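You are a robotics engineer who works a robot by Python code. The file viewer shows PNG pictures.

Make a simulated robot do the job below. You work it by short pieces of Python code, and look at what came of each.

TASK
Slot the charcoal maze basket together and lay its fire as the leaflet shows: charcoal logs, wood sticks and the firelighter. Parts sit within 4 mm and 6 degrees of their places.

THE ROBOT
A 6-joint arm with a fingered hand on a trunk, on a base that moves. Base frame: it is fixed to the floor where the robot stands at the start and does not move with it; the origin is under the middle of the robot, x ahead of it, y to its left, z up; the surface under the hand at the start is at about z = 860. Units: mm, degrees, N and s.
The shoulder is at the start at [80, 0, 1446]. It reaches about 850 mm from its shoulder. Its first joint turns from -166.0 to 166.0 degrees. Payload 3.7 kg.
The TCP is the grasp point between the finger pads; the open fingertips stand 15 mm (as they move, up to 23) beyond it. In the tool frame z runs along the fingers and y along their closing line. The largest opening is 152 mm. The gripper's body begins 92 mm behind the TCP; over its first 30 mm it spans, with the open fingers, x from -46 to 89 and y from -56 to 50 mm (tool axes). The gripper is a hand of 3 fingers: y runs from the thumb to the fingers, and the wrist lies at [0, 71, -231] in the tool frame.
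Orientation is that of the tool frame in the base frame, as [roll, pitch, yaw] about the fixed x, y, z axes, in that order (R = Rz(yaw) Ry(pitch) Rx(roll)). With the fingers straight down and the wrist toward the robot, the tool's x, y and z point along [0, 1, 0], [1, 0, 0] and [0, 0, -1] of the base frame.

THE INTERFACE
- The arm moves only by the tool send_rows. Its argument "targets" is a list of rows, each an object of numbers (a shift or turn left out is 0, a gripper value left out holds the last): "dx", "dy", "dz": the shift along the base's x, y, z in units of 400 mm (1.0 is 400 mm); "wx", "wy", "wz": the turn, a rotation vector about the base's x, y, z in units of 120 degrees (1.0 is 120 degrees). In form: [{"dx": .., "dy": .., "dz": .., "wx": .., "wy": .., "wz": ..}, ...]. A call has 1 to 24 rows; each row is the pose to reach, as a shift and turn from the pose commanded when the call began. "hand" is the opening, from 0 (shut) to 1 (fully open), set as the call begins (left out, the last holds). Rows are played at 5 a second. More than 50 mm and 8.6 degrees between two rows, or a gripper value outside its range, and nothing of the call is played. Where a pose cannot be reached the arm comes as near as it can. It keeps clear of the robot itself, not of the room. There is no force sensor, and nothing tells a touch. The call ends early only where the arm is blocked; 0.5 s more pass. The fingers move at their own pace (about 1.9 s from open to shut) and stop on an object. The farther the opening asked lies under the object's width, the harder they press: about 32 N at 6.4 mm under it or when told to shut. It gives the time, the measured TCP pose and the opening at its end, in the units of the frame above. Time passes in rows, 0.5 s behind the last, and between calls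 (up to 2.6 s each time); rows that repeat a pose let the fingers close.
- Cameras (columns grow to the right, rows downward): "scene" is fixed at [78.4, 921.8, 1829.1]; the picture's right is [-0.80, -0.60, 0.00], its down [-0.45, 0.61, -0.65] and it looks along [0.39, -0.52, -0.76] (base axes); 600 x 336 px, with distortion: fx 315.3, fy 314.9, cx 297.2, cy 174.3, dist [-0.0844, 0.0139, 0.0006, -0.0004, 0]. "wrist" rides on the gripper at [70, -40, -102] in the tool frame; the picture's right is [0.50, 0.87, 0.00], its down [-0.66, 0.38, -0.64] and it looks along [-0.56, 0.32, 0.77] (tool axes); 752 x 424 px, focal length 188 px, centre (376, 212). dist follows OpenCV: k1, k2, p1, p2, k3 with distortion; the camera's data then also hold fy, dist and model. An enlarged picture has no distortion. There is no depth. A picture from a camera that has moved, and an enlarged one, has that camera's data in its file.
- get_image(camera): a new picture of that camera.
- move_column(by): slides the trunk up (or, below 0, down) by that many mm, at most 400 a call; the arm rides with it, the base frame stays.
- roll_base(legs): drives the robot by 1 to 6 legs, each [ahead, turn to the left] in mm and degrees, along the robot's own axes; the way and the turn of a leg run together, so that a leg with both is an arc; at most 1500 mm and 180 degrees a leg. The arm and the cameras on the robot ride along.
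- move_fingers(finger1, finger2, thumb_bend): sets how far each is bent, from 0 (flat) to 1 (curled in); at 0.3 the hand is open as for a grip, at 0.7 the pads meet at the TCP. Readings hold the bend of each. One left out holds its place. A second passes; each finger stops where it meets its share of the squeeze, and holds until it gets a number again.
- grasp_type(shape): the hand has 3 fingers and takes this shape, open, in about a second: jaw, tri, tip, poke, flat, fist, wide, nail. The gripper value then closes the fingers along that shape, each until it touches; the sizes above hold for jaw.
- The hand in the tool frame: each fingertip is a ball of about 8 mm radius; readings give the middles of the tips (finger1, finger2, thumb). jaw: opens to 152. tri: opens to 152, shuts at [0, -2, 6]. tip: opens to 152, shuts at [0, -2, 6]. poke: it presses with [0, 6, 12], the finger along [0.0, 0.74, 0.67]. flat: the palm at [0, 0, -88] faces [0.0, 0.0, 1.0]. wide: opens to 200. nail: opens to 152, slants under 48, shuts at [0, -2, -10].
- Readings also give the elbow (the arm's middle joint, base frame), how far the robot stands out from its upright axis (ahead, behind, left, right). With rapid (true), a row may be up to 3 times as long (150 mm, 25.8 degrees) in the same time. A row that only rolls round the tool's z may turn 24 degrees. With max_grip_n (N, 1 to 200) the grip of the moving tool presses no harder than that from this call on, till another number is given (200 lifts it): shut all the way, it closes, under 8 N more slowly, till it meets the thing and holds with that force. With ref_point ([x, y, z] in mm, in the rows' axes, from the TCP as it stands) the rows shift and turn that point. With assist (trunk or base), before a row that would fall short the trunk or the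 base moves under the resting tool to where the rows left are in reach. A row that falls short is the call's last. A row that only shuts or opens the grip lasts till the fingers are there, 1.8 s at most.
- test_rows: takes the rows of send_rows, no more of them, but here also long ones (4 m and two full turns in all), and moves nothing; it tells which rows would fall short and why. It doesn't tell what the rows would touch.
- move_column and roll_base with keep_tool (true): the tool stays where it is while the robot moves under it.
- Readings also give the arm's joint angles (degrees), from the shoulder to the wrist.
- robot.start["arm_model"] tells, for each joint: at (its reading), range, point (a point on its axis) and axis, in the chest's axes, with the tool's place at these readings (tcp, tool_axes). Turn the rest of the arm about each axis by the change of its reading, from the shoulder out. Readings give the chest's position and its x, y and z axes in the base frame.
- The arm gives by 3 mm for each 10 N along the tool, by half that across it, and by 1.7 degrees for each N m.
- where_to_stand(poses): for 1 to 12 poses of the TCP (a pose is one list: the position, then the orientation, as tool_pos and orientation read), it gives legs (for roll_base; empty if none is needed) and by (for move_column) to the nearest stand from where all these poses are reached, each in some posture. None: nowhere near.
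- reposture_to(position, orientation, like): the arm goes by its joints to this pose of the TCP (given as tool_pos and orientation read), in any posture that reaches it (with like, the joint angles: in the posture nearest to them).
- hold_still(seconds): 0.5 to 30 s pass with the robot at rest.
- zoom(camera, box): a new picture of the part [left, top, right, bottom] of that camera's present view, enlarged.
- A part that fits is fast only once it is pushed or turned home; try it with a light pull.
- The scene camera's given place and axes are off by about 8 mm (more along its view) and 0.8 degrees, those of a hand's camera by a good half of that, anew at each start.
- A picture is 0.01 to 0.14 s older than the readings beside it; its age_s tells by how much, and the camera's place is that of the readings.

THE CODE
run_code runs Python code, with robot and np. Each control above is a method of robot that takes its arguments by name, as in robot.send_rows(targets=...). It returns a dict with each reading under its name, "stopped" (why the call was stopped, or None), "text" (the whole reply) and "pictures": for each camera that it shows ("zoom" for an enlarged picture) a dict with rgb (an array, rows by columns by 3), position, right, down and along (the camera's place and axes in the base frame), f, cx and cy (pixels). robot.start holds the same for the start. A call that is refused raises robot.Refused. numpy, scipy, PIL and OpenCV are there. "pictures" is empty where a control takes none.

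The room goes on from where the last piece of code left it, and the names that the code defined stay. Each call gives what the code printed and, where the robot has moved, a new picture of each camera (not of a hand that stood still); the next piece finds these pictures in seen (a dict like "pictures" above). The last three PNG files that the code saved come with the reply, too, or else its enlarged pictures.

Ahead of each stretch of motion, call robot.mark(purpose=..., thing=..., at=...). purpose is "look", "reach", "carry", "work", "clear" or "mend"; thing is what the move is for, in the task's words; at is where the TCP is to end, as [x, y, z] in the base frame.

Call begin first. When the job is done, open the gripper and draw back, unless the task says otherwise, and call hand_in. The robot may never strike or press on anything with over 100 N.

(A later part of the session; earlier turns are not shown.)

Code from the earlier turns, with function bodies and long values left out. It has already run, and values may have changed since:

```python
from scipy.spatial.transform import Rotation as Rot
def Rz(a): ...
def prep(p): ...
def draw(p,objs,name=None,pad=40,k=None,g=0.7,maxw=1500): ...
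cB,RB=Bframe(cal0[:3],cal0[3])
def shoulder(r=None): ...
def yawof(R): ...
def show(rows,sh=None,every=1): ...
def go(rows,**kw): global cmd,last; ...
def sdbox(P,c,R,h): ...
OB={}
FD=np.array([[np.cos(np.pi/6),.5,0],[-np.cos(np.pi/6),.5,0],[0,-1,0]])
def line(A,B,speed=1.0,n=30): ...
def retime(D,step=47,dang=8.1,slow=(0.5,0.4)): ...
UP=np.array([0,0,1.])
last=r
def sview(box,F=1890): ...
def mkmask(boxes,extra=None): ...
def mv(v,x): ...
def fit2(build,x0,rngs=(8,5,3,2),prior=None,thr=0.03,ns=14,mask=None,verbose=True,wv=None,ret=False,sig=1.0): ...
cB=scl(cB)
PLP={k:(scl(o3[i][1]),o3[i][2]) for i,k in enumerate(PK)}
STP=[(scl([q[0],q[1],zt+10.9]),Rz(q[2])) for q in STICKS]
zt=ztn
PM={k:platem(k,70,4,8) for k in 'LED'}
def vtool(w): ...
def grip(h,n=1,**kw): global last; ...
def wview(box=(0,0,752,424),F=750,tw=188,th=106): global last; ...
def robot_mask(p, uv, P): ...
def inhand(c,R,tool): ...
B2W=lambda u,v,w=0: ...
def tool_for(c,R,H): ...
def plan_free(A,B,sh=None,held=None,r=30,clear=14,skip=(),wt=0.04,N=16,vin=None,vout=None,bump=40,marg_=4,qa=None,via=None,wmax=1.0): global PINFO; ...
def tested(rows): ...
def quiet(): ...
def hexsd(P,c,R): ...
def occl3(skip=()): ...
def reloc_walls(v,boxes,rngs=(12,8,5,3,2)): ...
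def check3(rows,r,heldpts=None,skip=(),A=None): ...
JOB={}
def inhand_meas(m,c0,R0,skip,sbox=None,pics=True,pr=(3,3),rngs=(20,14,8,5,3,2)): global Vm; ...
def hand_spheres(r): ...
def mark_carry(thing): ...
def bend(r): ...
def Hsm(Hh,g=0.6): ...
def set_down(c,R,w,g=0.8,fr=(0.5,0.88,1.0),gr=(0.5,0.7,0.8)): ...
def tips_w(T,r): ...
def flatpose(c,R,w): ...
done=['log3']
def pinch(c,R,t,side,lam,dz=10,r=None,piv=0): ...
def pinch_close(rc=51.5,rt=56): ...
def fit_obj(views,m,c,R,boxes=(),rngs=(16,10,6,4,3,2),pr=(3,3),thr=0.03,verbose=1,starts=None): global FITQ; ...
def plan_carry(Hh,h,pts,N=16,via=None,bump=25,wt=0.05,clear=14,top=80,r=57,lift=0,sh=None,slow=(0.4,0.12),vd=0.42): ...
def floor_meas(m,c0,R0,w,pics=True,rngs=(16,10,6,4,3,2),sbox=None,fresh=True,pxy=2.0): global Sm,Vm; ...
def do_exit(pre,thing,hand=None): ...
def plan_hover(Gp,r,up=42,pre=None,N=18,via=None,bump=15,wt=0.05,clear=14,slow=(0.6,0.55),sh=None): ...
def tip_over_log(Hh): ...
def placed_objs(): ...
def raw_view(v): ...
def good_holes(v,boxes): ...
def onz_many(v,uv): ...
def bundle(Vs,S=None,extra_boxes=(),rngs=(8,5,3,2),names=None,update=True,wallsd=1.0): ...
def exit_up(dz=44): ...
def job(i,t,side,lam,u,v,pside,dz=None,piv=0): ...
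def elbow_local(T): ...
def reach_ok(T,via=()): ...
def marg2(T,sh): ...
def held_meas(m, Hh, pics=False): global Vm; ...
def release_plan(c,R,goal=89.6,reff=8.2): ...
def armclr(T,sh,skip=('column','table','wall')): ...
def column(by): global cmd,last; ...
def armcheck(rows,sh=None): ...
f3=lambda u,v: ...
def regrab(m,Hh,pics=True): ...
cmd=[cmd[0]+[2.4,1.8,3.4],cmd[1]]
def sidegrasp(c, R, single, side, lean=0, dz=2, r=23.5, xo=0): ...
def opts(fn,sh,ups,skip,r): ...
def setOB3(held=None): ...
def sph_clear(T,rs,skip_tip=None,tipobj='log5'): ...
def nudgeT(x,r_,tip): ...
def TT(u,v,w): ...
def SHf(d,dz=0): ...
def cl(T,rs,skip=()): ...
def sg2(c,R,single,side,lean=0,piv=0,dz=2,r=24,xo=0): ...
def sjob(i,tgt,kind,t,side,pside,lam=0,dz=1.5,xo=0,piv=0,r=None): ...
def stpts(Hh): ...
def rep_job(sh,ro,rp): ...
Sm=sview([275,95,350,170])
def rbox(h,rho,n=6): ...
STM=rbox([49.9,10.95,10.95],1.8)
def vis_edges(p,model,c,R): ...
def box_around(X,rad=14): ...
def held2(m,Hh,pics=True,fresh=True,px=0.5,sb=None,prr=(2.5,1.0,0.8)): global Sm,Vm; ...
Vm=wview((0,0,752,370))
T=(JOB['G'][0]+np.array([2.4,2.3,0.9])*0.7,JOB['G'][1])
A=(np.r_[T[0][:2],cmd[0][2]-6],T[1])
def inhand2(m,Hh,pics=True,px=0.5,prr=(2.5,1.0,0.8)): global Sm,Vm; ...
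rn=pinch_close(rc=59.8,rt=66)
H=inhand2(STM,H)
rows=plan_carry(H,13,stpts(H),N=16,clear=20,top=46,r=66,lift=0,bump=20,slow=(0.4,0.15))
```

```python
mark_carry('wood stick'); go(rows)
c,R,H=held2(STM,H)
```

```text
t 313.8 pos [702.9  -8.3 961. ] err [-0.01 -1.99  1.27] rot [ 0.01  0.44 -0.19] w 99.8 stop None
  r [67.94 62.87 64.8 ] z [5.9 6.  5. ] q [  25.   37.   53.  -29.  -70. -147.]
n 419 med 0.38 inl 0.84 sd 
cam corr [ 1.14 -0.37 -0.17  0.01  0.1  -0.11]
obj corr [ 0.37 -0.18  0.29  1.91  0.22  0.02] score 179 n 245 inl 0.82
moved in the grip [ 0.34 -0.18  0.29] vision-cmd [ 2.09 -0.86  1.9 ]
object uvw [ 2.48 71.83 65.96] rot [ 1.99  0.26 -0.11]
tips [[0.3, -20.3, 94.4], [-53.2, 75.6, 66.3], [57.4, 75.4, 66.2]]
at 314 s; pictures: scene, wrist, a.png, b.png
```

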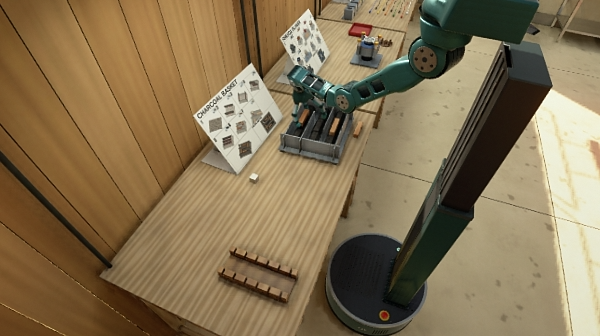

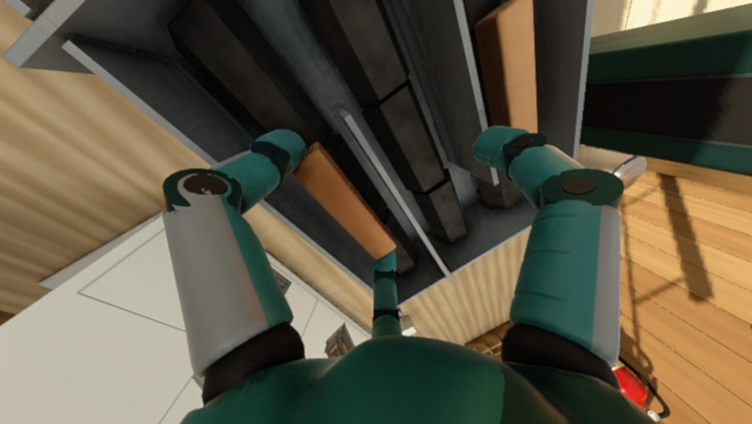

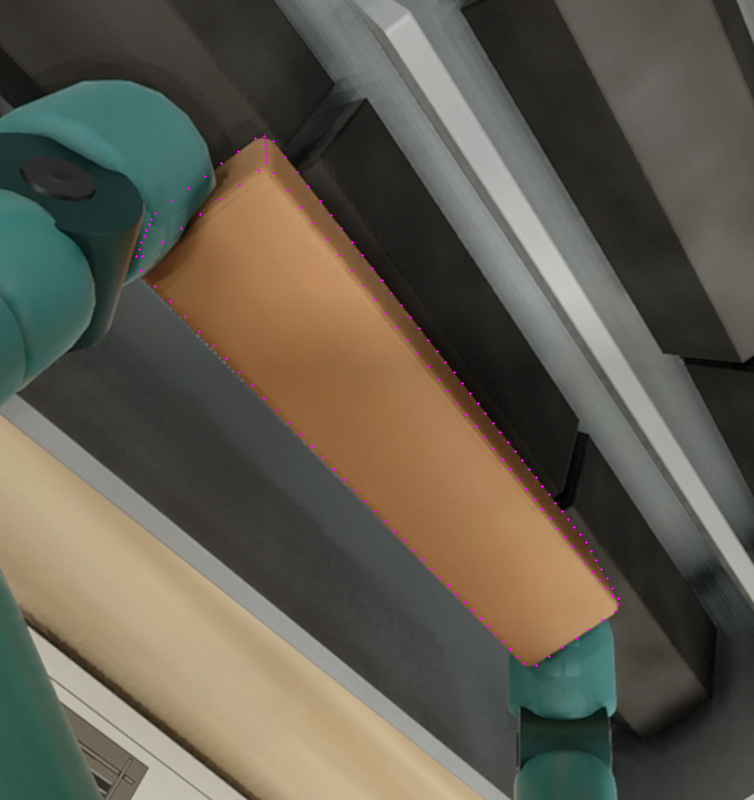

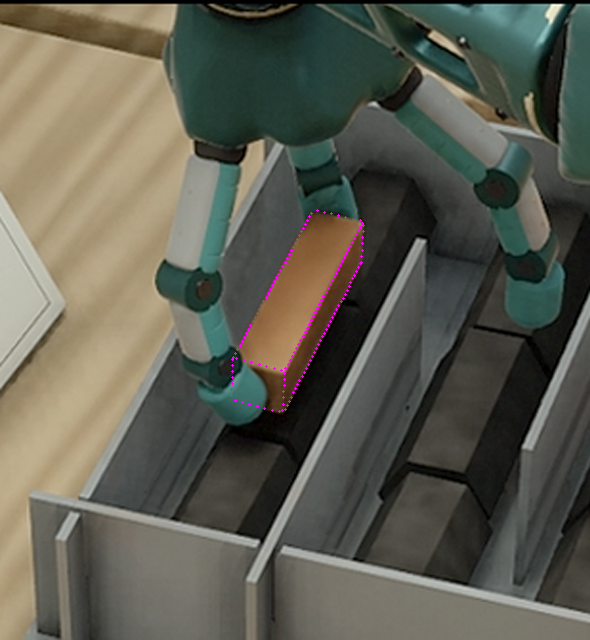

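```python
set_down(c,R,53.0,g=0.8,gr=(0.6,0.6,0.8))
c,R,H=held2(STM,H,pics=False)
```

```text
move [ -1.99   1.21 -12.46] [-1.19 -0.15  0.09]
t 314.7 pos [703.6  -4.9 948.6] err [ 0.13 -0.85  1.33] rot [-0.16  0.09 -0.3 ] w 99.8 stop None
  r [67.94 62.87 64.8 ] z [5.9 6.  5. ] q [  24.   39.   47.  -30.  -67. -144.]
n 410 med 0.42 inl 0.8 sd 
cam corr [ 0.25 -0.28  0.34  0.05  0.09 -0.02]
obj corr [-0.45 -0.13  1.65  0.26 -0.76 -0.13] score 191 n 242 inl 0.95
moved in the grip [-0.82 -0.13  1.65] vision-cmd [ 0.96 -1.    0.88]
object uvw [-1.35 72.48 53.71] rot [ 1.29 -0.85 -0.27]
tips [[-3.0, -19.0, 82.0], [-56.2, 76.4, 52.0], [54.4, 76.2, 52.5]]
at 315 s; pictures: scene, wrist, z.png
```

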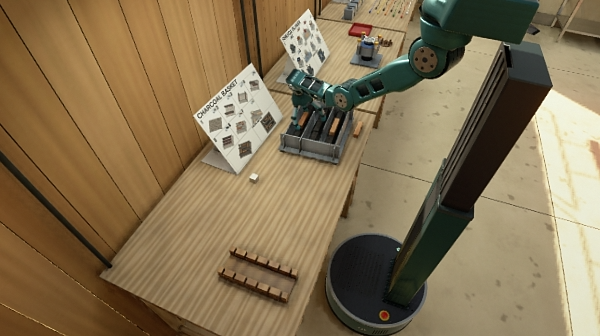

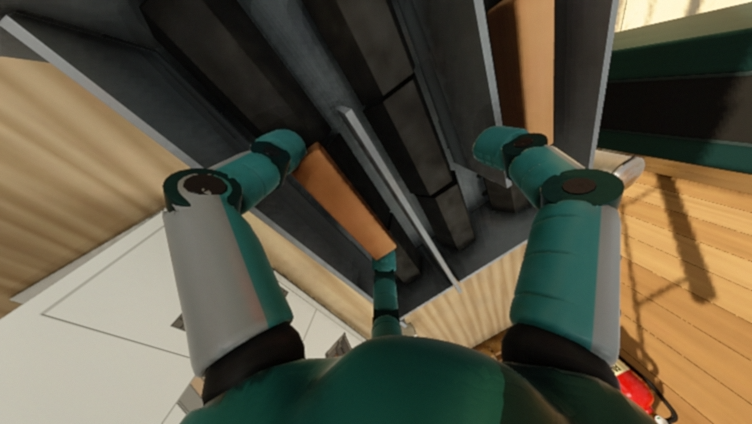

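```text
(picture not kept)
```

```python
robot.mark(purpose='clear',thing='wood stick',at=(cmd[0]+[0,0,40]).tolist())
grip(123/152)
JOB['v']=74
c,R=floor_meas(STM,c,R,50.95,sbox=[275,100,335,145])
```

```text
t 316.2 pos [703.9  -5.1 948.7] err [ 0.43 -1.05  1.43] rot [-0.23  0.02 -0.28] w 122.8 stop None
  r [70.14 70.6  69.7 ] z [5.9 6.2 6.1] q [  24.   39.   47.  -30.  -67. -144.]
n 409 med 0.38 inl 0.79 sd 
cam corr [ 0.16 -0.39  0.46  0.05  0.07 -0.02]
vision-cmd [ 1.24 -0.76  1.09]
obj corr [0.72 2.03 0.01 0.08 0.07 0.03] score 190 n 260 inl 0.96
object uvw [-0.62 74.5  50.96] rot [ 0.08  0.04 -0.25]
at 316 s; pictures: scene, wrist, a.png, b.png
```

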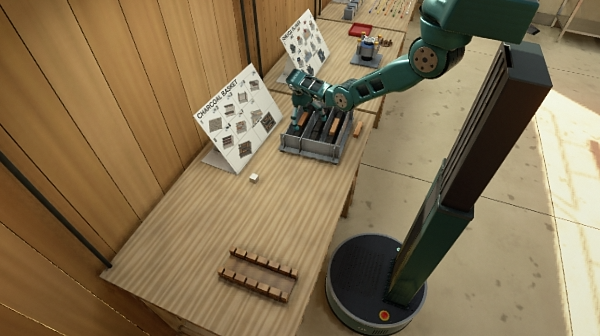

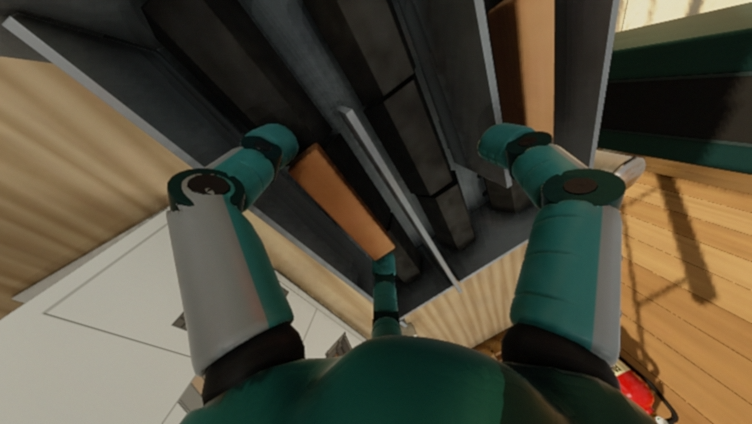

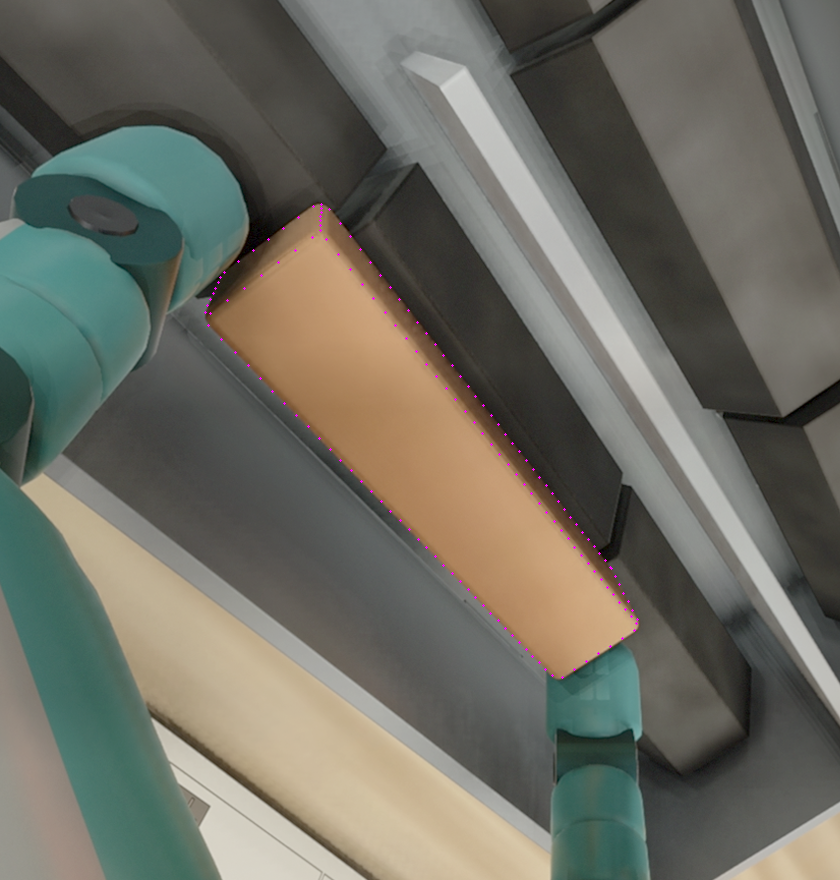

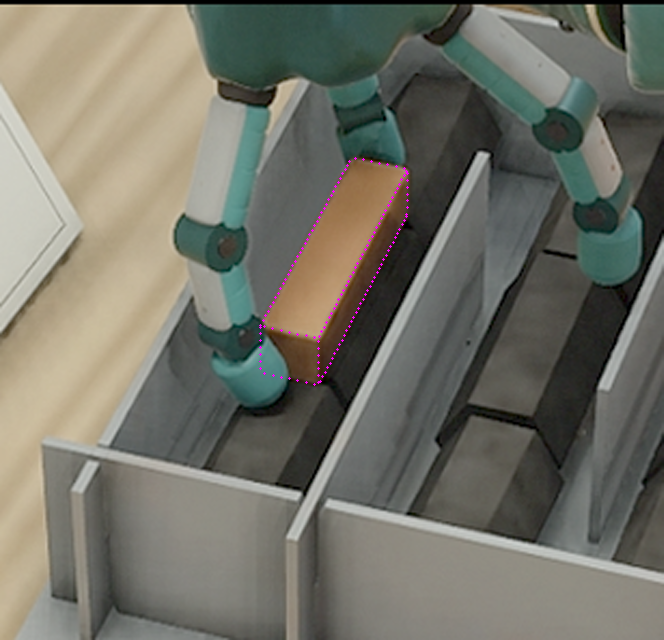

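```python
STP[1]=flatpose(c,R,50.95); done.append('stick1'); setOB3(); SH0=shoulder()
sjob(3,'left','side',2,-1,-1,-4,3,16); P3,T3=JOB['G'],JOB['T']; rep_job(SH0,29,27)
sjob(2,'right','side',2,-1,-1,6,3,0); P2,T2=JOB['G'],JOB['T']; rep_job(SH0,31,27)
upT=lambda X,d:(X[0]+[0,0,d],X[1])
def mm(X,sh,h):
    a,b=marg2(X,sh)[0],marg2(upT(X,h),sh)[0]
    return '%3d/%3d(%3d)'%(a,b,armclr(X,sh)[0][0] if a>-50 else 0)
for d in(0,100,150):
    for dz in(0,-40,-80,-120,-160,-200,-240):
        sh=SHf(d,dz); print(d,dz,'s3',mm(P3,sh,40),'left',mm(T3,sh,45),'s2',mm(P2,sh,40),'right',mm(T2,sh,45))
```

```text
stick3 left pick psi 15 c 1.5 base [(7, -53), (7, -60)] | place psi 107 c 1.5 E1 [(27, -115), (19, -120)]
stick2 right pick psi 105 c 2.2 base [(-99, 0), (-99, 0)] | place psi 107 c 2.5 E2 [(12, -111), (23, -120)]
0 0 s3   6/  8(109) left  26/ 18(163) s2 -99/-99(  0) right  11/ 23(156)
0 -40 s3   8/  0(109) left  19/ 12(143) s2 -99/-99(  0) right  22/ 32(156)
0 -80 s3   0/ -6(109) left  12/  5(120) s2 -99/-99(  0) right  31/ 33(131)
0 -120 s3  -6/-12(102) left   6/  0( 94) s2 -99/-99(  0) right  34/ 27( 95)
0 -160 s3 -12/-18( 85) left   0/ -6( 63) s2 -99/  1(  0) right  28/ 22( 63)
0 -200 s3 -18/-23( 65) left  -6/-12( 32) s2   1/  6( 95) right  23/ 17( 34)
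0 -240 s3 -23/-27( 46) left -11/-17(  4) s2   6/ 10( 84) right  18/ 13(  7)
100 0 s3  16/  8(109) left  24/ 18(158) s2 -99/-99(  0) right  44/ 38(155)
100 -40 s3   8/  1(109) left  19/ 11(136) s2 -99/  9(  0) right  39/ 34(116)
100 -80 s3   1/ -5( 96) left  12/  3(110) s2   9/ 19( 95) right  35/ 28( 79)
100 -120 s3  -5/-11( 63) left   4/ -4( 79) s2  19/ 27( 95) right  29/ 21( 44)
100 -160 s3 -11/-16( 34) left  -3/-12( 41) s2  27/ 31( 61) right  22/ 15( 12)
100 -200 s3 -16/-21( 10) left -11/-19(  7) s2  31/ 28( 27) right  16/ 10(-15)
100 -240 s3 -21/-25( -6) left -18/-25(-14) s2  28/ 25( -3) right  10/  4(-38)
150 0 s3  18/ 10(109) left  15/ 17(161) s2   0/ 12( 95) right  38/ 33(142)
150 -40 s3  10/  3(109) left  17/ 12(141) s2  12/ 23( 95) right  33/ 28(104)
150 -80 s3   3/ -2( 77) left  13/  4(114) s2  23/ 32( 95) right  29/ 25( 67)
150 -120 s3  -2/ -8( 42) left   5/ -4( 81) s2  32/ 28( 72) right  25/ 20( 31)
150 -160 s3  -8/-14( 10) left  -3/-14( 41) s2  28/ 25( 36) right  21/ 13( -2)
150 -200 s3 -14/-18(-15) left -12/-22(  7) s2  25/ 22(  3) right  14/  7(-30)
150 -240 s3 -18/-22(-31) left -21/-29(-18) s2  22/ 19(-26) right   8/  1(-54)
at 316 s; pictures: none, as the robot has not moved
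```

```python
CT=(B2W(-100.3,74,54),RB.copy())
def cubeT(t,yaw,lam,piv,dz,r=22.6,off=0):
    R=RB@Rz(yaw); return pinch(CT[0]+R[:,1]*off,R,t,1,lam,dz,r,piv)
def cl2(T,rs,skip=('column','cube')):
    HP,HR=hand_spheres(rs); W=T[0]+HP@T[1].T; nW=len(HP[:-5])//3; res=[]
    for k,o in OB.items():
        if k=='fat' or k in skip: continue
        d=(hexsd(W,o[0],o[1]) if k.startswith('log') else sdbox(W,*o))-HR; res.append((round(float(d.min()),1),k,int(d.argmin())//nW,int(d.argmin())%nW))
    return sorted(res)
for yaw in(0,90,180,270):
    for t in range(3):
        best=(-99,)
        for lam in(-15,-8,0,8,15,25,35):
            for piv in(-12,-6,0,6,12):
                for rt in(14,20,26,40,60):
                    rs=np.full(3,26.0); rs[t]=rt; T=cubeT(t,yaw,lam,piv,5); s=cl2(T,rs); sc=min(s[0][0],4)-0.02*abs(lam)-0.04*abs(piv)-0.01*abs(rt-26)
                    if sc>best[0]: best=(sc,lam,piv,rt,s[:3],round(yawof(T[1])),[tuple(int(round(x)) for x in marg2(T,SHf(d))) for d in(0,150)])
        print('free finger toward',['+v','-u','-v','+u'][yaw//90],'t',t,best[1:])
```

```text
free finger toward +v t 0 (-15, 12, 40, [(0.9, 'E1', 2, 2), (0.9, 'stick1', 1, 16), (2.2, 'L1', 0, 0)], -41, [(-99, 0), (-17, 30)])
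free finger toward +v t 1 (-15, 12, 40, [(-1.2, 'E1', 0, 3), (2.2, 'L1', 1, 0), (6.8, 'log6', 2, 0)], 79, [(-99, 0), (3, -101)])
free finger toward +v t 2 (-15, 12, 40, [(-1.2, 'E1', 1, 3), (0.9, 'stick1', 0, 16), (2.2, 'L1', 2, 0)], -161, [(11, 148), (25, 146)])
free finger toward -u t 0 (-8, -6, 40, [(-5.4, 'D1', 2, 4), (-3.7, 'L1', 1, 3), (3.9, 'E1', 0, 0)], 47, [(6, -44), (-5, -59)])
free finger toward -u t 1 (-8, 6, 40, [(-4.7, 'L1', 2, 4), (-4.5, 'D1', 0, 3), (3.9, 'E1', 1, 0)], 168, [(6, -166), (-4, -176)])
free finger toward -u t 2 (-15, 0, 40, [(-6.5, 'D1', 1, 4), (-6.2, 'L1', 0, 4), (2.6, 'E1', 2, 0)], -73, [(13, 70), (-3, 67)])
free finger toward -v t 0 (-15, -12, 40, [(-1.2, 'E1', 1, 3), (0.5, 'log4', 0, 2), (3.0, 'D1', 0, 0)], 136, [(34, -138), (17, -155)])
free finger toward -v t 1 (-8, -12, 40, [(0.7, 'stick1', 0, 16), (0.8, 'E1', 2, 2), (4.3, 'D1', 1, 0)], -104, [(19, 81), (2, 82)])
free finger toward -v t 2 (-15, -12, 40, [(-1.2, 'E1', 0, 3), (0.9, 'stick1', 1, 16), (3.0, 'D1', 2, 0)], 16, [(1, -32), (-15, -47)])
free finger toward +u t 0 (-8, -6, 14, [(-4.7, 'L1', 2, 4), (-4.5, 'D1', 1, 3), (-2.3, 'stick1', 0, 16)], -133, [(18, 115), (17, 115)])
free finger toward +u t 1 (-8, 6, 14, [(-5.4, 'D1', 2, 4), (-3.7, 'L1', 0, 3), (-2.3, 'stick1', 1, 16)], -12, [(-99, 0), (-23, -12)])
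free finger toward +u t 2 (-15, 0, 20, [(-6.5, 'D1', 0, 4), (-6.2, 'L1', 1, 4), (-5.1, 'stick1', 2, 16)], 107, [(23, -113), (23, -127)])
at 316 s; pictures: none, as the robot has not moved
```

```python
S3=sview(box_around(STP[3][0],16)); c,R=fit_obj([S3],STM,*flatpose(*STP[3],zt+10.95-cB[2]),boxes=occl3(('stick3',)),rngs=(8,5,3,2),pr=([3,3,0.1],[0.1,0.1,2])); print(c-STP[3][0],RB.T@(c-cB),np.degrees(Rot.from_matrix(RB.T@R).as_rotvec())); draw(S3,[(STM,c,R)],'b.png',pad=150,maxw=800)
STP[3]=flatpose(*STP[3],zt+10.95-cB[2])
for ln in(-7,-5,-3):
  for dz_ in(2,3.5):
    sjob(3,'left','side',2,-1,-1,ln,dz_,16); print(ln,dz_,cl2(JOB['G'],29,('column','stick3'))[:3],cl2(JOB['T'],27,('column',))[:4],[round(marg2(X,SH0)[0]) for X in(JOB['G'],upT(JOB['G'],40))])
sjob(3,'left','side',2,-1,-1,-5,2.5,16)
print(tips_w(JOB['G'],24).round(1),tips_w(JOB['T'],24).round(1))
pre=exit_up(40)
rows=plan_hover(JOB['G'],34,up=36,pre=pre,N=16,clear=18); show(rows,every=2); print([round(marg2(x,shoulder())[0]) for x in rows])
```

```text
obj corr [-0.25 -0.28  0.    0.02 -0.02 -0.08] score 120 n 144 inl 0.96
[-0.34  0.17 -0.1 ] [  87.15 -171.2    -9.49] [ 0.02 -0.04 -2.48]
-7 2 [(2.1, 'base', 0, 3), (2.1, 'table', 2, 1), (4.4, 'E2', 1, 16)] [(2.6, 'E1', 0, 16), (3.1, 'log4', 2, 1), (5.1, 'D2', 2, 16), (7.8, 'D1', 1, 16)] [10, 9]
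-7 3.5 [(2.6, 'base', 0, 2), (3.6, 'table', 2, 1), (4.4, 'E2', 1, 16)] [(2.9, 'E1', 0, 16), (3.9, 'log4', 2, 1), (5.1, 'D2', 2, 16), (8.0, 'D1', 1, 16)] [11, 9]
-5 2 [(1.4, 'base', 0, 3), (2.9, 'table', 2, 0), (3.7, 'E2', 1, 16)] [(1.8, 'E1', 0, 16), (3.5, 'log4', 2, 1), (5.4, 'D2', 2, 16), (7.7, 'D1', 1, 16)] [8, 9]
-5 3.5 [(2.0, 'base', 0, 3), (3.7, 'E2', 1, 16), (4.4, 'table', 2, 0)] [(2.0, 'E1', 0, 16), (4.6, 'log4', 2, 1), (5.6, 'D2', 2, 16), (7.9, 'D1', 1, 16)] [8, 9]
-3 2 [(0.8, 'base', 0, 3), (3.1, 'E2', 1, 16), (3.7, 'table', 2, 0)] [(1.1, 'E1', 0, 16), (4.0, 'log4', 2, 1), (5.9, 'D2', 2, 16), (7.6, 'D1', 1, 16)] [5, 9]
-3 3.5 [(1.3, 'base', 0, 3), (3.1, 'E2', 1, 16), (5.2, 'table', 2, 0)] [(1.2, 'E1', 0, 16), (5.4, 'log4', 2, 1), (6.1, 'D2', 2, 16), (7.7, 'D1', 1, 16)] [6, 9]
[[  83.4 -152.8   -5.4]
 [ 124.9 -154.6   -5.4]
 [ 102.6 -189.5   -8.5]] [[-113.2  -41.8   54.9]
 [-113.2   -0.2   54.9]
 [ -77.4  -21.    51.8]]
free: {'len': 327.5, 'rot': 123.4, 'tilt': 17.1, 'clear': 1.6, 'ends': 1.6, 'mid': 17.9, 'jm': 4.4}
16 rows
clear: -6stick1 23D1 27D1 29D1 32D2 31D2 31D2 31L2 30L2 34L2 29L2 29L2 27E2 20E2 6E2 3E2
0 [703.  -4. 984.] T [ 270. -186.] yaw 137 tilt 17 (array([  24.,   37.,   57.,  -29.,  -75., -149.]), 23)
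2 [677. -33. 998.] T [ 237. -207.] yaw 121 tilt 15 (array([  29.,   36.,   64.,  -31.,  -83., -141.]), 31)
4 [646. -64. 999.] T [ 199. -229.] yaw 104 tilt 13 (array([  34.,   34.,   68.,  -33.,  -90., -131.]), 25)
6 [613. -93. 999.] T [ 160. -249.] yaw 88 tilt 12 (array([  39.,   32.,   71.,  -35.,  -96., -122.]), 19)
8 [ 580. -122.  998.] T [ 120. -268.] yaw 71 tilt 10 (array([  45.,   30.,   74.,  -36., -101., -113.]), 14)
10 [ 546. -149.  996.] T [  80. -286.] yaw 54 tilt 8 (array([  51.,   29.,   76.,  -37., -107., -103.]), 8)
12 [ 517. -171.  985.] T [  47. -299.] yaw 37 tilt 6 (array([  56.,   28.,   75.,  -36., -110.,  -91.]), 5)
14 [ 523. -172.  941.] T [  52. -302.] yaw 21 tilt 5 (array([  56.,   30.,   63.,  -32., -109.,  -69.]), 6)
15 [ 530. -170.  916.] T [  60. -301.] yaw 15 tilt 5 (array([  56.,   32.,   54.,  -29., -105.,  -59.]), 10)
[21, 25, 28, 28, 25, 22, 19, 16, 14, 11, 8, 6, 5, 5, 6, 10]
at 316 s; pictures: b.png
```

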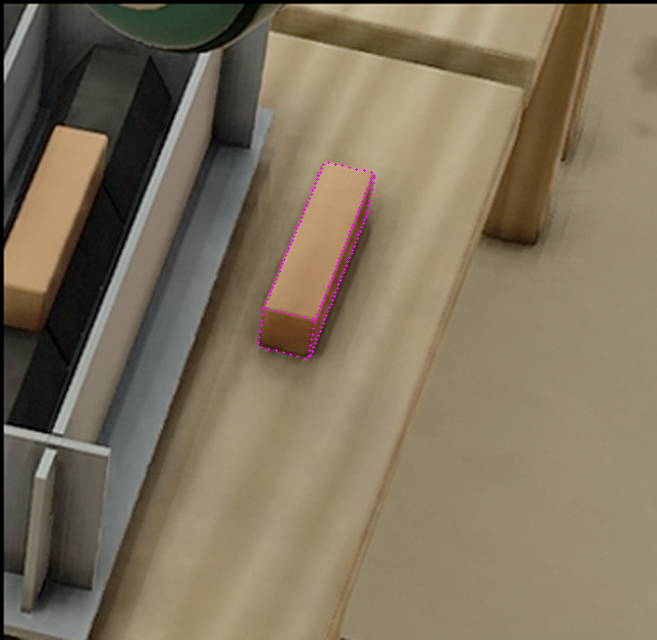

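```python
sjob(3,'left','side',2,-1,-1,-5.5,1.8,15)
do_exit(pre,'wood stick')
Gh=(JOB['G'][0]-RB[:,1]*2.0,JOB['G'][1]); setOB3()
D=plan_free(tuple(cmd),upT(Gh,34),r=32,clear=20,vin=-UP,N=16,bump=15,wt=0.05,marg_=6)
rows=retime(D,slow=(0.6,0.4),dang=8.55,step=49.5); print(len(rows)); check3(rows,30); check3(rows[:5],70); tested(rows); armcheck(rows)
print([cl2(upT(JOB['G'],h),30,('column','stick3'))[0] for h in(34,25,15,8,0)])
robot.mark(purpose='reach',thing='wood stick',at=JOB['G'][0].tolist())
go(rows,hand=(2*30-16)/152)
Vm=reloc_walls(wview((0,0,752,370)),occl3(())); pv,Rv=vtool(Vm); print('vision-cmd',RB.T@(pv-cmd[0]),np.degrees(RB.T@Rot.from_matrix(Rv@cmd[1].T).as_rotvec()))
S3=sview(box_around(STP[3][0],20))
c,R=fit_obj([Vm,S3],STM,*STP[3],boxes=occl3(('stick3',)),rngs=(12,8,5,3,2),pr=([2,2,0.5],[0.2,0.2,1.5])); print('stick moved',RB.T@(c-STP[3][0])); draw(Vm,[(STM,c,R)],'a.png',pad=200,maxw=1000); draw(S3,[(STM,c,R)],'b.png',pad=150,maxw=800)
```

```text
t 317.1 pos [703.   -6.2 988.2] err [-0.47 -2.15  0.93] rot [ 0.26  0.1  -0.28] w 124.0 stop None
  r [70.14 70.38 69.7 ] z [5.9 6.2 6.1] q [  24.   37.   59.  -28.  -76. -150.]
free: {'len': 333.3, 'rot': 123.5, 'tilt': 17.1, 'clear': 4.5, 'ends': 4.5, 'mid': 20.0, 'jm': 6.0}
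16
clear: 25D1 27D1 29D1 33D2 32D2 33D2 33D2 32L2 34L2 32L2 32L2 31E2 26E2 14E2 8E2 5E2
clear: 24stick1 28D1 28D1 27D1 27D2
arm clear 144 L2
[(3.3, 'E2', 1, 16), (3.3, 'E2', 1, 16), (3.4, 'E2', 1, 16), (3.4, 'E2', 1, 16), (1.1, 'base', 0, 3)]
t 320.8 pos [ 526.3 -171.2  914.3] err [-1.63 -1.75  0.84] rot [-0.14 -0.24 -0.4 ] w 42.7 stop None
  r [30.09 30.98 30.2 ] z [5.9 7.  6.1] q [  56.   30.   56.  -29. -105.  -59.]
n 221 med 0.41 inl 0.75 sd 
cam corr [ 3.76 -1.69 -2.52 -0.04 -0.32  0.19]
vision-cmd [ 3.79  1.91 -1.44] [ 0.46 -0.1  -0.07]
obj corr [ 0.14 -0.12 -0.18  0.1  -0.15  0.24] score 113 n 168 inl 0.90
stick moved [ 0.13 -0.13 -0.18]
at 321 s; pictures: scene, wrist, a.png, b.png
```

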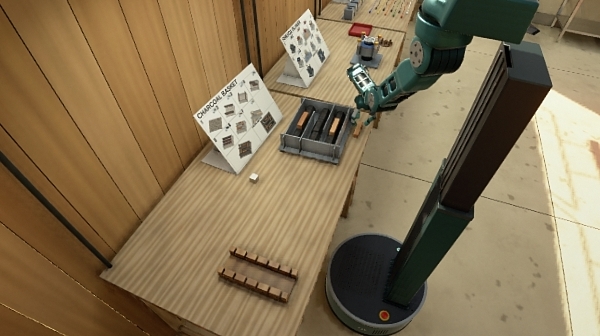

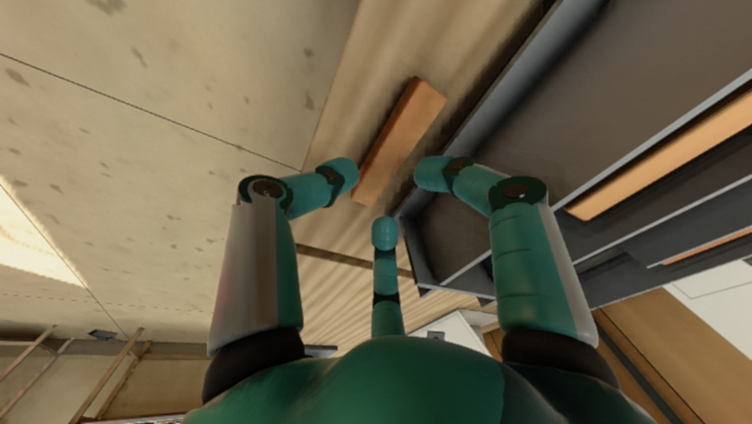

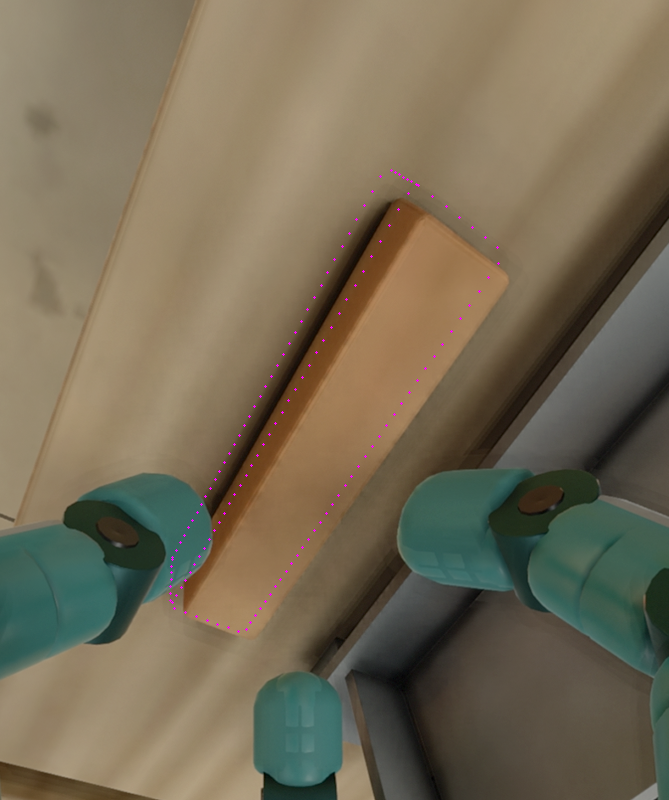

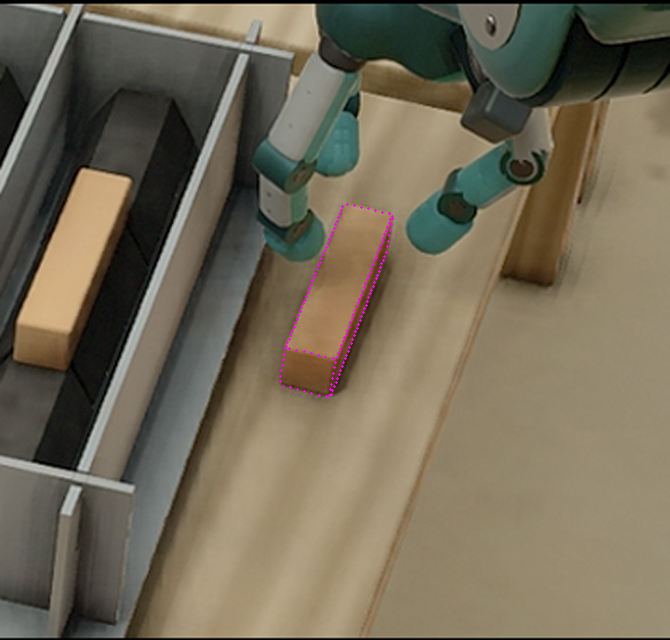

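```python
V0=wview((0,0,752,370)); pt,Rt=V0['tool']
c,R=fit_obj([V0],STM,*STP[3],boxes=occl3(('stick3',)),rngs=(12,8,5,3,2),pr=([3,3,1.5],[0.3,0.3,1.5])); Hh=inhand(c,R,(pt,Rt))
print('via reading',RB.T@(c-STP[3][0]),'via cmd',RB.T@(cmd[0]+cmd[1]@Hh[0]-STP[3][0]))
def reloc_all(v,extra,skip=(),rngs=(6,4,3,2),x0=None):
    prep(v); o=[(PM[k[0]],*PLP[k]) for k in PLP]+list(extra)
    x=fit2(lambda x:([mv(v,x)],o),np.zeros(6) if x0 is None else x0,rngs=rngs,mask=mkmask(occl3(skip),robot_mask),prior=lambda x:np.r_[x[:3]/1.5,x[3:6]/0.15],ns=20); print('cam corr',x)
    return mv(v,x),o
Vm,o=reloc_all(V0,[(STM,*STP[3]),(STM,*STP[0])],('stick3','stick0'),x0=np.r_[STP[3][0]-c,0,0,0]); pv,Rv=vtool(Vm); print('vision-cmd',RB.T@(pv-cmd[0]),np.degrees(RB.T@Rot.from_matrix(Rv@cmd[1].T).as_rotvec()))
draw(Vm,o,'a.png',pad=20,maxw=1300)
```

```text
obj corr [-0.4   0.5   0.75  0.18 -0.06 -0.11] score 95 n 109 inl 0.98
via reading [-0.38  0.52  0.75] via cmd [-1.35  2.23  0.08]
n 391 med 0.48 inl 0.74 sd 
cam corr [-0.82 -0.77 -0.31 -0.01 -0.06  0.18]
vision-cmd [ 1.38 -2.62  0.43] [ 0.22  0.01 -0.08]
at 321 s; pictures: a.png
```

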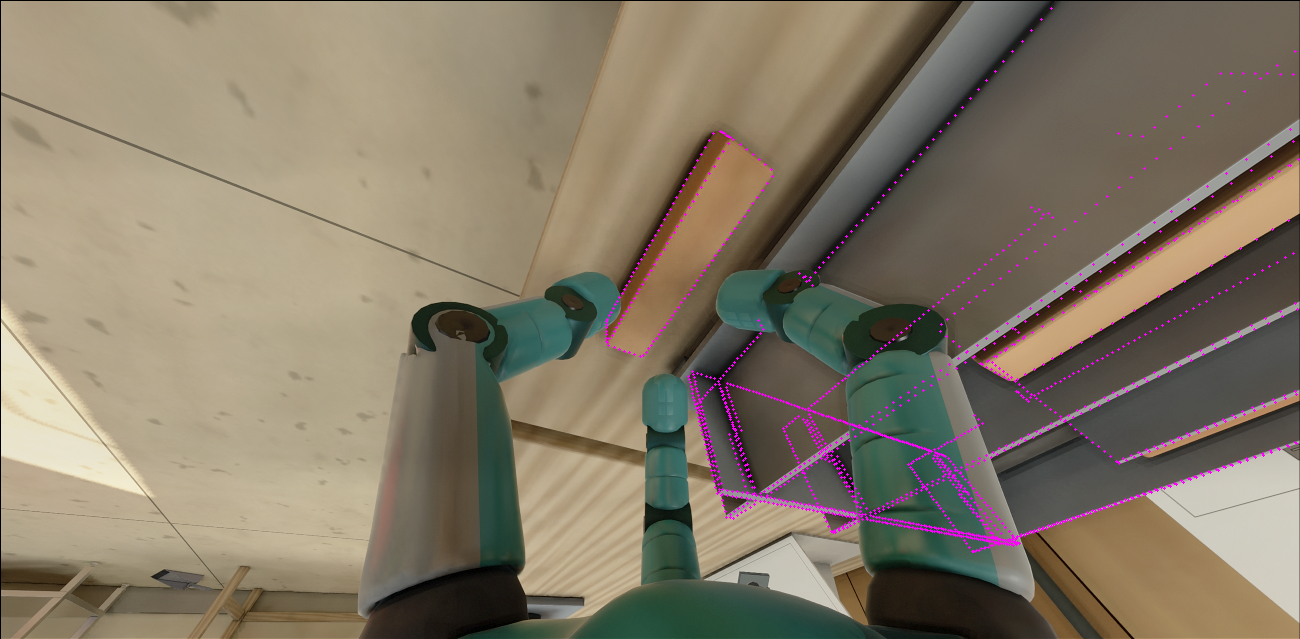

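```python
bb=RB@np.array([1.1,-1.9,0.4]); T=(JOB['G'][0]+RB[:,1]*0.3-bb,JOB['G'][1]); A=(np.r_[T[0][:2],cmd[0][2]-8],T[1])
rows=retime(line(cmd,A,0.35,n=4)+line(A,T,0.35),slow=(0.3,0.08)); print(len(rows)); tested(rows); go(rows)
H=inhand_meas(STM,*STP[3],('stick3',),pr=([3,3,1.5],[0.3,0.3,1.5]),rngs=(12,8,5,3,2))
rn=(np.array(last['fingertips'])*FD).sum(1); print('tips in stick frame',np.array([H[1].T@(FD[k]*rn[k]+[0,0,6]-H[0]) for k in range(3)]))
S3=sview(box_around(STP[3][0],24)); draw(S3,[(STM,*STP[3])],'b.png',pad=200,maxw=800)
```

```text
4
t 322.0 pos [ 532.  -169.7  877.5] err [ 0.38 -2.55 -1.56] rot [-0.05 -0.22 -0.2 ] w 42.7 stop None
  r [30.09 30.98 30.2 ] z [5.9 7.  6.1] q [ 56.  34.  41. -28. -96. -53.]
obj corr [-1.97  0.39  1.57  0.11 -0.02  0.02] score 98 n 118 inl 0.95
in hand - plan [ 0.9  -1.67 -0.56] (object axes [-0.9  -1.72  0.39] ) rot [-0.11 -0.08  0.13]
tips in stick frame [[-10.1   22.68   3.48]
 [ 42.79  23.01   3.45]
 [ 15.85 -22.41  -0.98]]
at 322 s; pictures: scene, wrist, a.png, b.png
```

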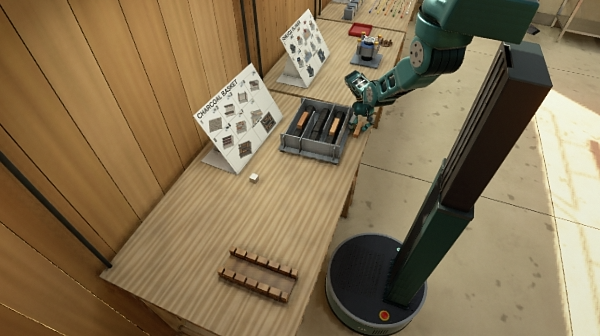

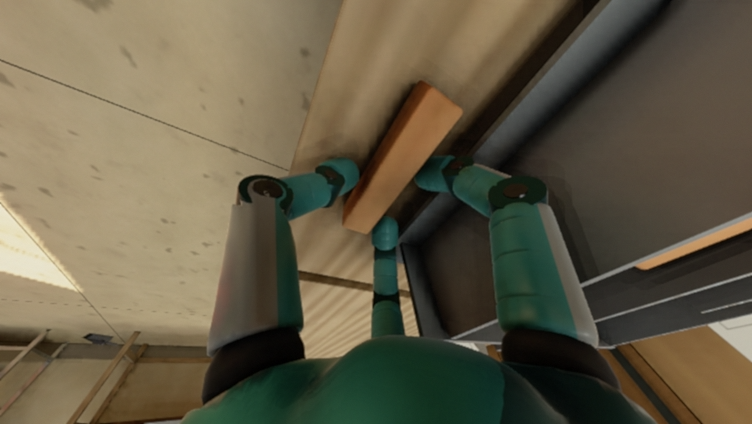

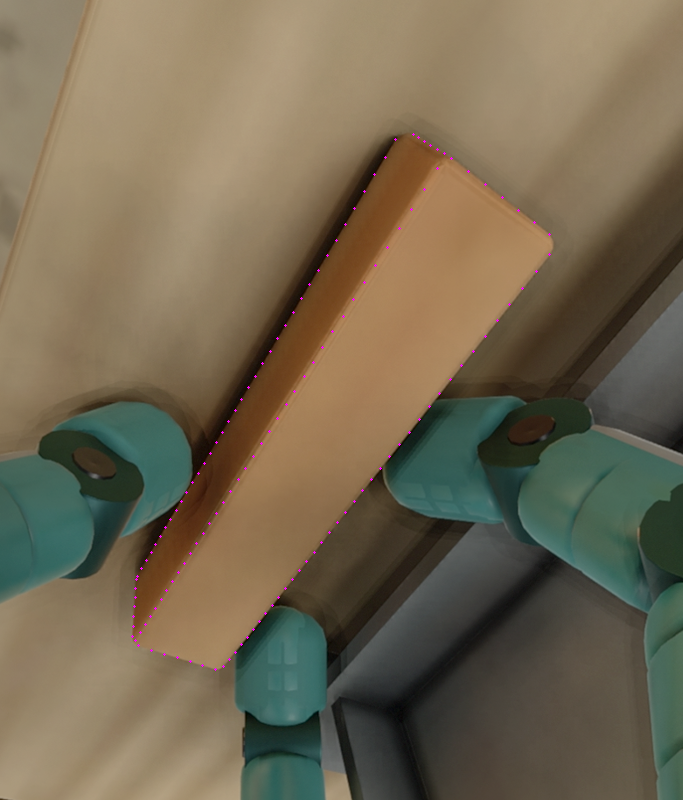

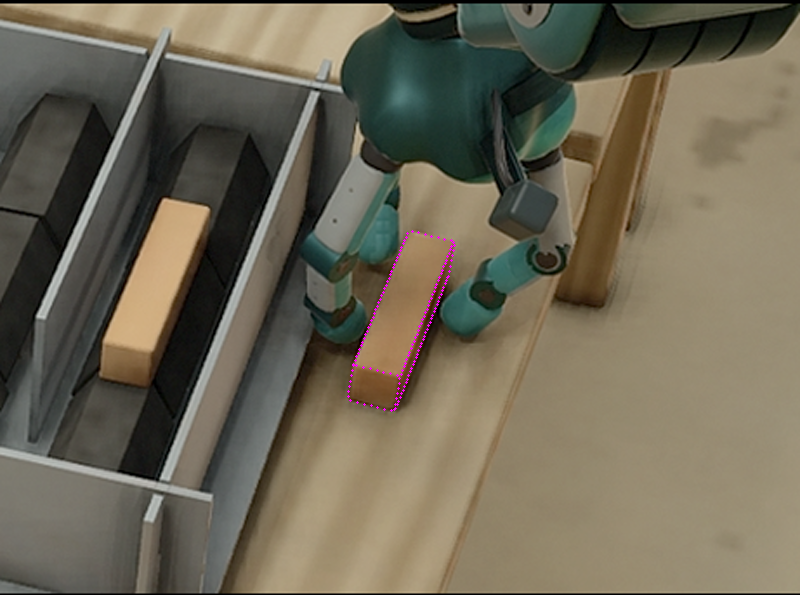

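```python
grip(0.0,max_grip_n=14)
rn=(np.array(last['fingertips'])*FD).sum(1)
H=inhand2(STM,H,pics=False,prr=(1.0,0.5,1.5))
assert 20<rn.mean()<28
mark_carry('wood stick'); rows=retime(line(cmd,(cmd[0]+[0,0,30]-RB[:,1]*4-RB[:,0]*3,cmd[1]),0.3),slow=(0.2,0.3)); tested(rows); go(rows)
H=inhand2(STM,H)
```

```text
t 323.1 pos [ 531.9 -169.8  877.7] err [ 0.28 -2.65 -1.36] rot [-0.05 -0.22 -0.  ] w 28.0 stop None
  r [21.46 18.67 25.9 ] z [6.1 7.2 7.3] q [ 56.  34.  41. -28. -96. -53.]
obj corr [-0.33 -0.31  0.68  1.73  0.5  -1.25] score 77 n 97 inl 0.96
moved in the grip [-0.33 -0.31  0.68] rot [ 1.62  0.42 -1.12]
tips in object frame [[-2.7, 18.7, 1.8], [32.0, 18.0, 1.9], [16.6, -17.5, -0.6]]
t 324.2 pos [ 526.8 -167.1  909.5] err [-0.11 -1.62  0.44] rot [-0.05 -0.22 -0.  ] w 26.4 stop None
  r [12.73 10.63 27.6 ] z [2.2 4.7 6.8] q [  56.   30.   55.  -29. -105.  -58.]
obj corr [-0.06 -2.31  0.26  6.3  -0.93  0.37] score 64 n 84 inl 0.94
moved in the grip [-0.06 -2.31  0.26] rot [ 7.91 -0.58 -0.78]
tips in object frame [[5.1, 16.8, -0.7], [25.3, 16.0, -0.8], [16.6, -17.0, 0.6]]
at 324 s; pictures: scene, wrist, z.png, a.png, b.png
```

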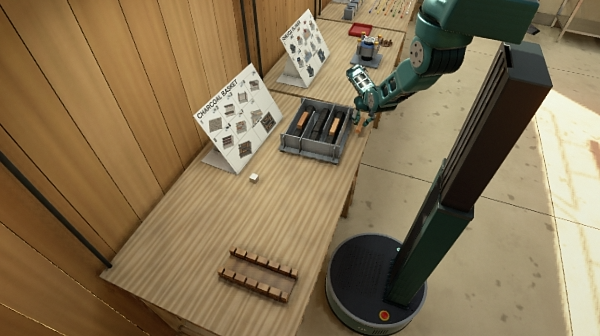

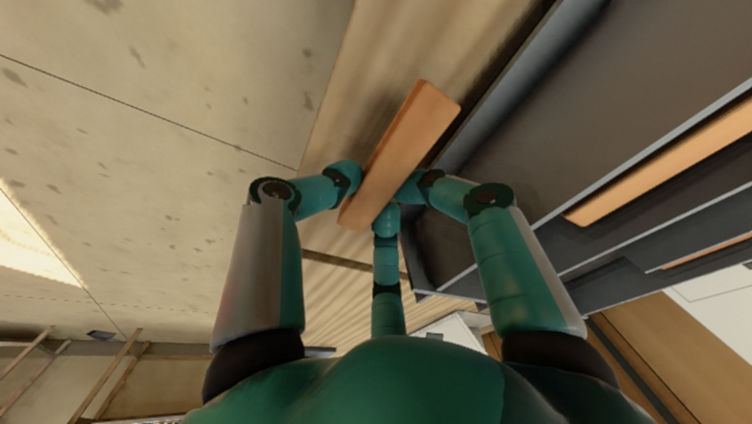

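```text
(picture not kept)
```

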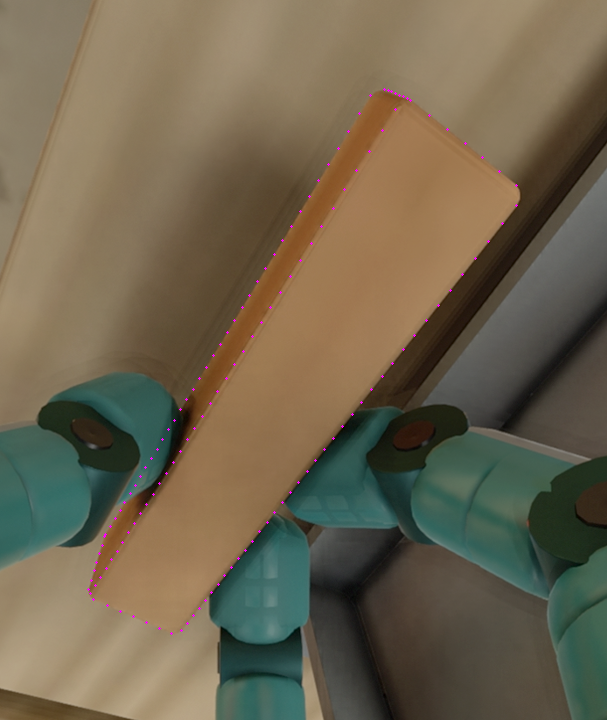

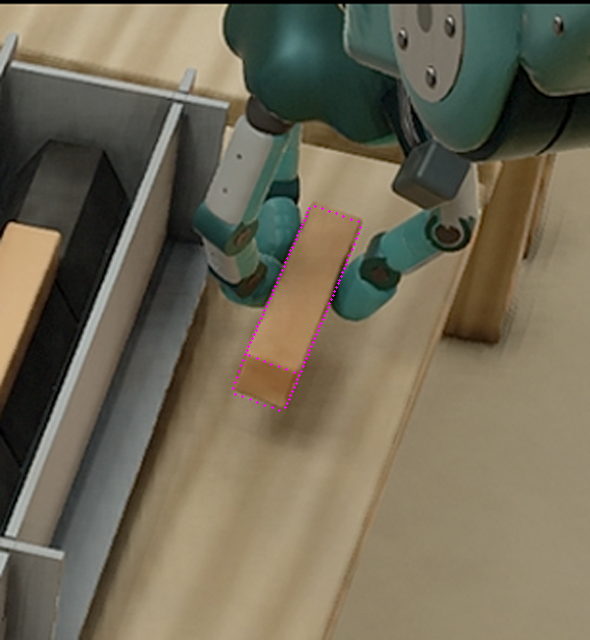

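```python
JOB['w']=51.0; rsH=np.array([11.5,11.5,27.6])
Hs=Hsm(H,0.75); T=tool_for(B2W(JOB['u'],JOB['v'],51),JOB['Rp'],Hs); setOB3('stick3')
print(tips_w(T,rsH).round(1),cl2(T,rsH,('column',))[:4],cl2(T,[11.5,11.5,35],('column',))[:4],marg2(T,shoulder()))
def plan_carry2(Hs,h,pts,rs,N=16,bump=20,wt=0.05,clear=20,top=46,slow=(0.4,0.15),marg_=6,vd=0.42,rfree=None):
    setOB3(JOB['name']); T=tool_for(B2W(JOB['u'],JOB['v'],JOB['w']+h),JOB['Rp'],Hs); Tu=(T[0]+[0,0,top-h],T[1])
    D=plan_free(tuple(cmd),Tu,held=pts,r=rfree or float(np.max(rs)),clear=clear,vin=-UP,vout=UP,N=N,bump=bump,wt=wt,marg_=marg_)
    rows=retime(D+line(Tu,T,vd),slow=slow,dang=8.45,step=49); print(len(rows),'rows'); check3(rows,rs,pts); return rows
rows=plan_carry2(Hs,14,stpts(H),rsH); show(rows,every=2); tested(rows); armcheck(rows); print([round(marg2(x,shoulder())[0]) for x in rows])
```

```text
[[-111.5  -30.8   50.9]
 [-111.8  -10.9   50.8]
 [ -78.3  -20.4   51.1]] [(2.4, 'log4', 1, 1), (3.3, 'E1', 1, 7), (9.8, 'D2', 2, 16), (16.4, 'D1', 1, 17)] [(2.4, 'log4', 1, 1), (3.3, 'E1', 1, 7), (6.2, 'D2', 2, 16), (16.4, 'D1', 1, 17)] (np.float64(27.767887464141282), np.float64(-112.2953005308328))
free: {'len': 329.4, 'rot': 93.4, 'tilt': 5.5, 'clear': 6.2, 'ends': 6.2, 'mid': 19.8, 'jm': 5.9}
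15 rows
clear: 10E2 17E2 34E2 45L2 41h:L2 28h:L2 27h:L2 27h:L2 27h:L2 27h:L2 26h:L2 28h:L2 19E1 10E1 5E1
0 [ 521. -167.  922.] T [  52. -296.] yaw 19 tilt 5 (array([  56.,   28.,   62.,  -31., -106.,  -65.]), 9)
2 [ 505. -155.  962.] T [  39. -281.] yaw 34 tilt 4 (array([  55.,   22.,   81.,  -37., -109.,  -85.]), 6)
4 [ 515. -119.  991.] T [  59. -249.] yaw 51 tilt 3 (array([  49.,   17.,   94.,  -39., -109.,  -99.]), 6)
6 [546. -60. 995.] T [ 103. -199.] yaw 67 tilt 2 (array([  38.,   15.,   99.,  -40., -108., -105.]), 7)
8 [577.   5. 996.] T [ 150. -145.] yaw 83 tilt 1 (array([  27.,   13.,  100.,  -40., -105., -110.]), 10)
10 [602.  62. 993.] T [189. -96.] yaw 99 tilt 0 (array([  17.,   13.,  100.,  -39., -100., -114.]), 15)
12 [607.  73. 975.] T [197. -86.] yaw 108 tilt 1 (array([  16.,   11.,   98.,  -38.,  -94., -117.]), 21)
14 [607.  73. 952.] T [197. -86.] yaw 108 tilt 1 (array([  16.,   11.,   94.,  -38.,  -90., -114.]), 25)
arm clear 152 L2
[9, 7, 6, 6, 6, 7, 7, 9, 10, 12, 15, 18, 21, 24, 25]
at 324 s; pictures: scene, wrist
```

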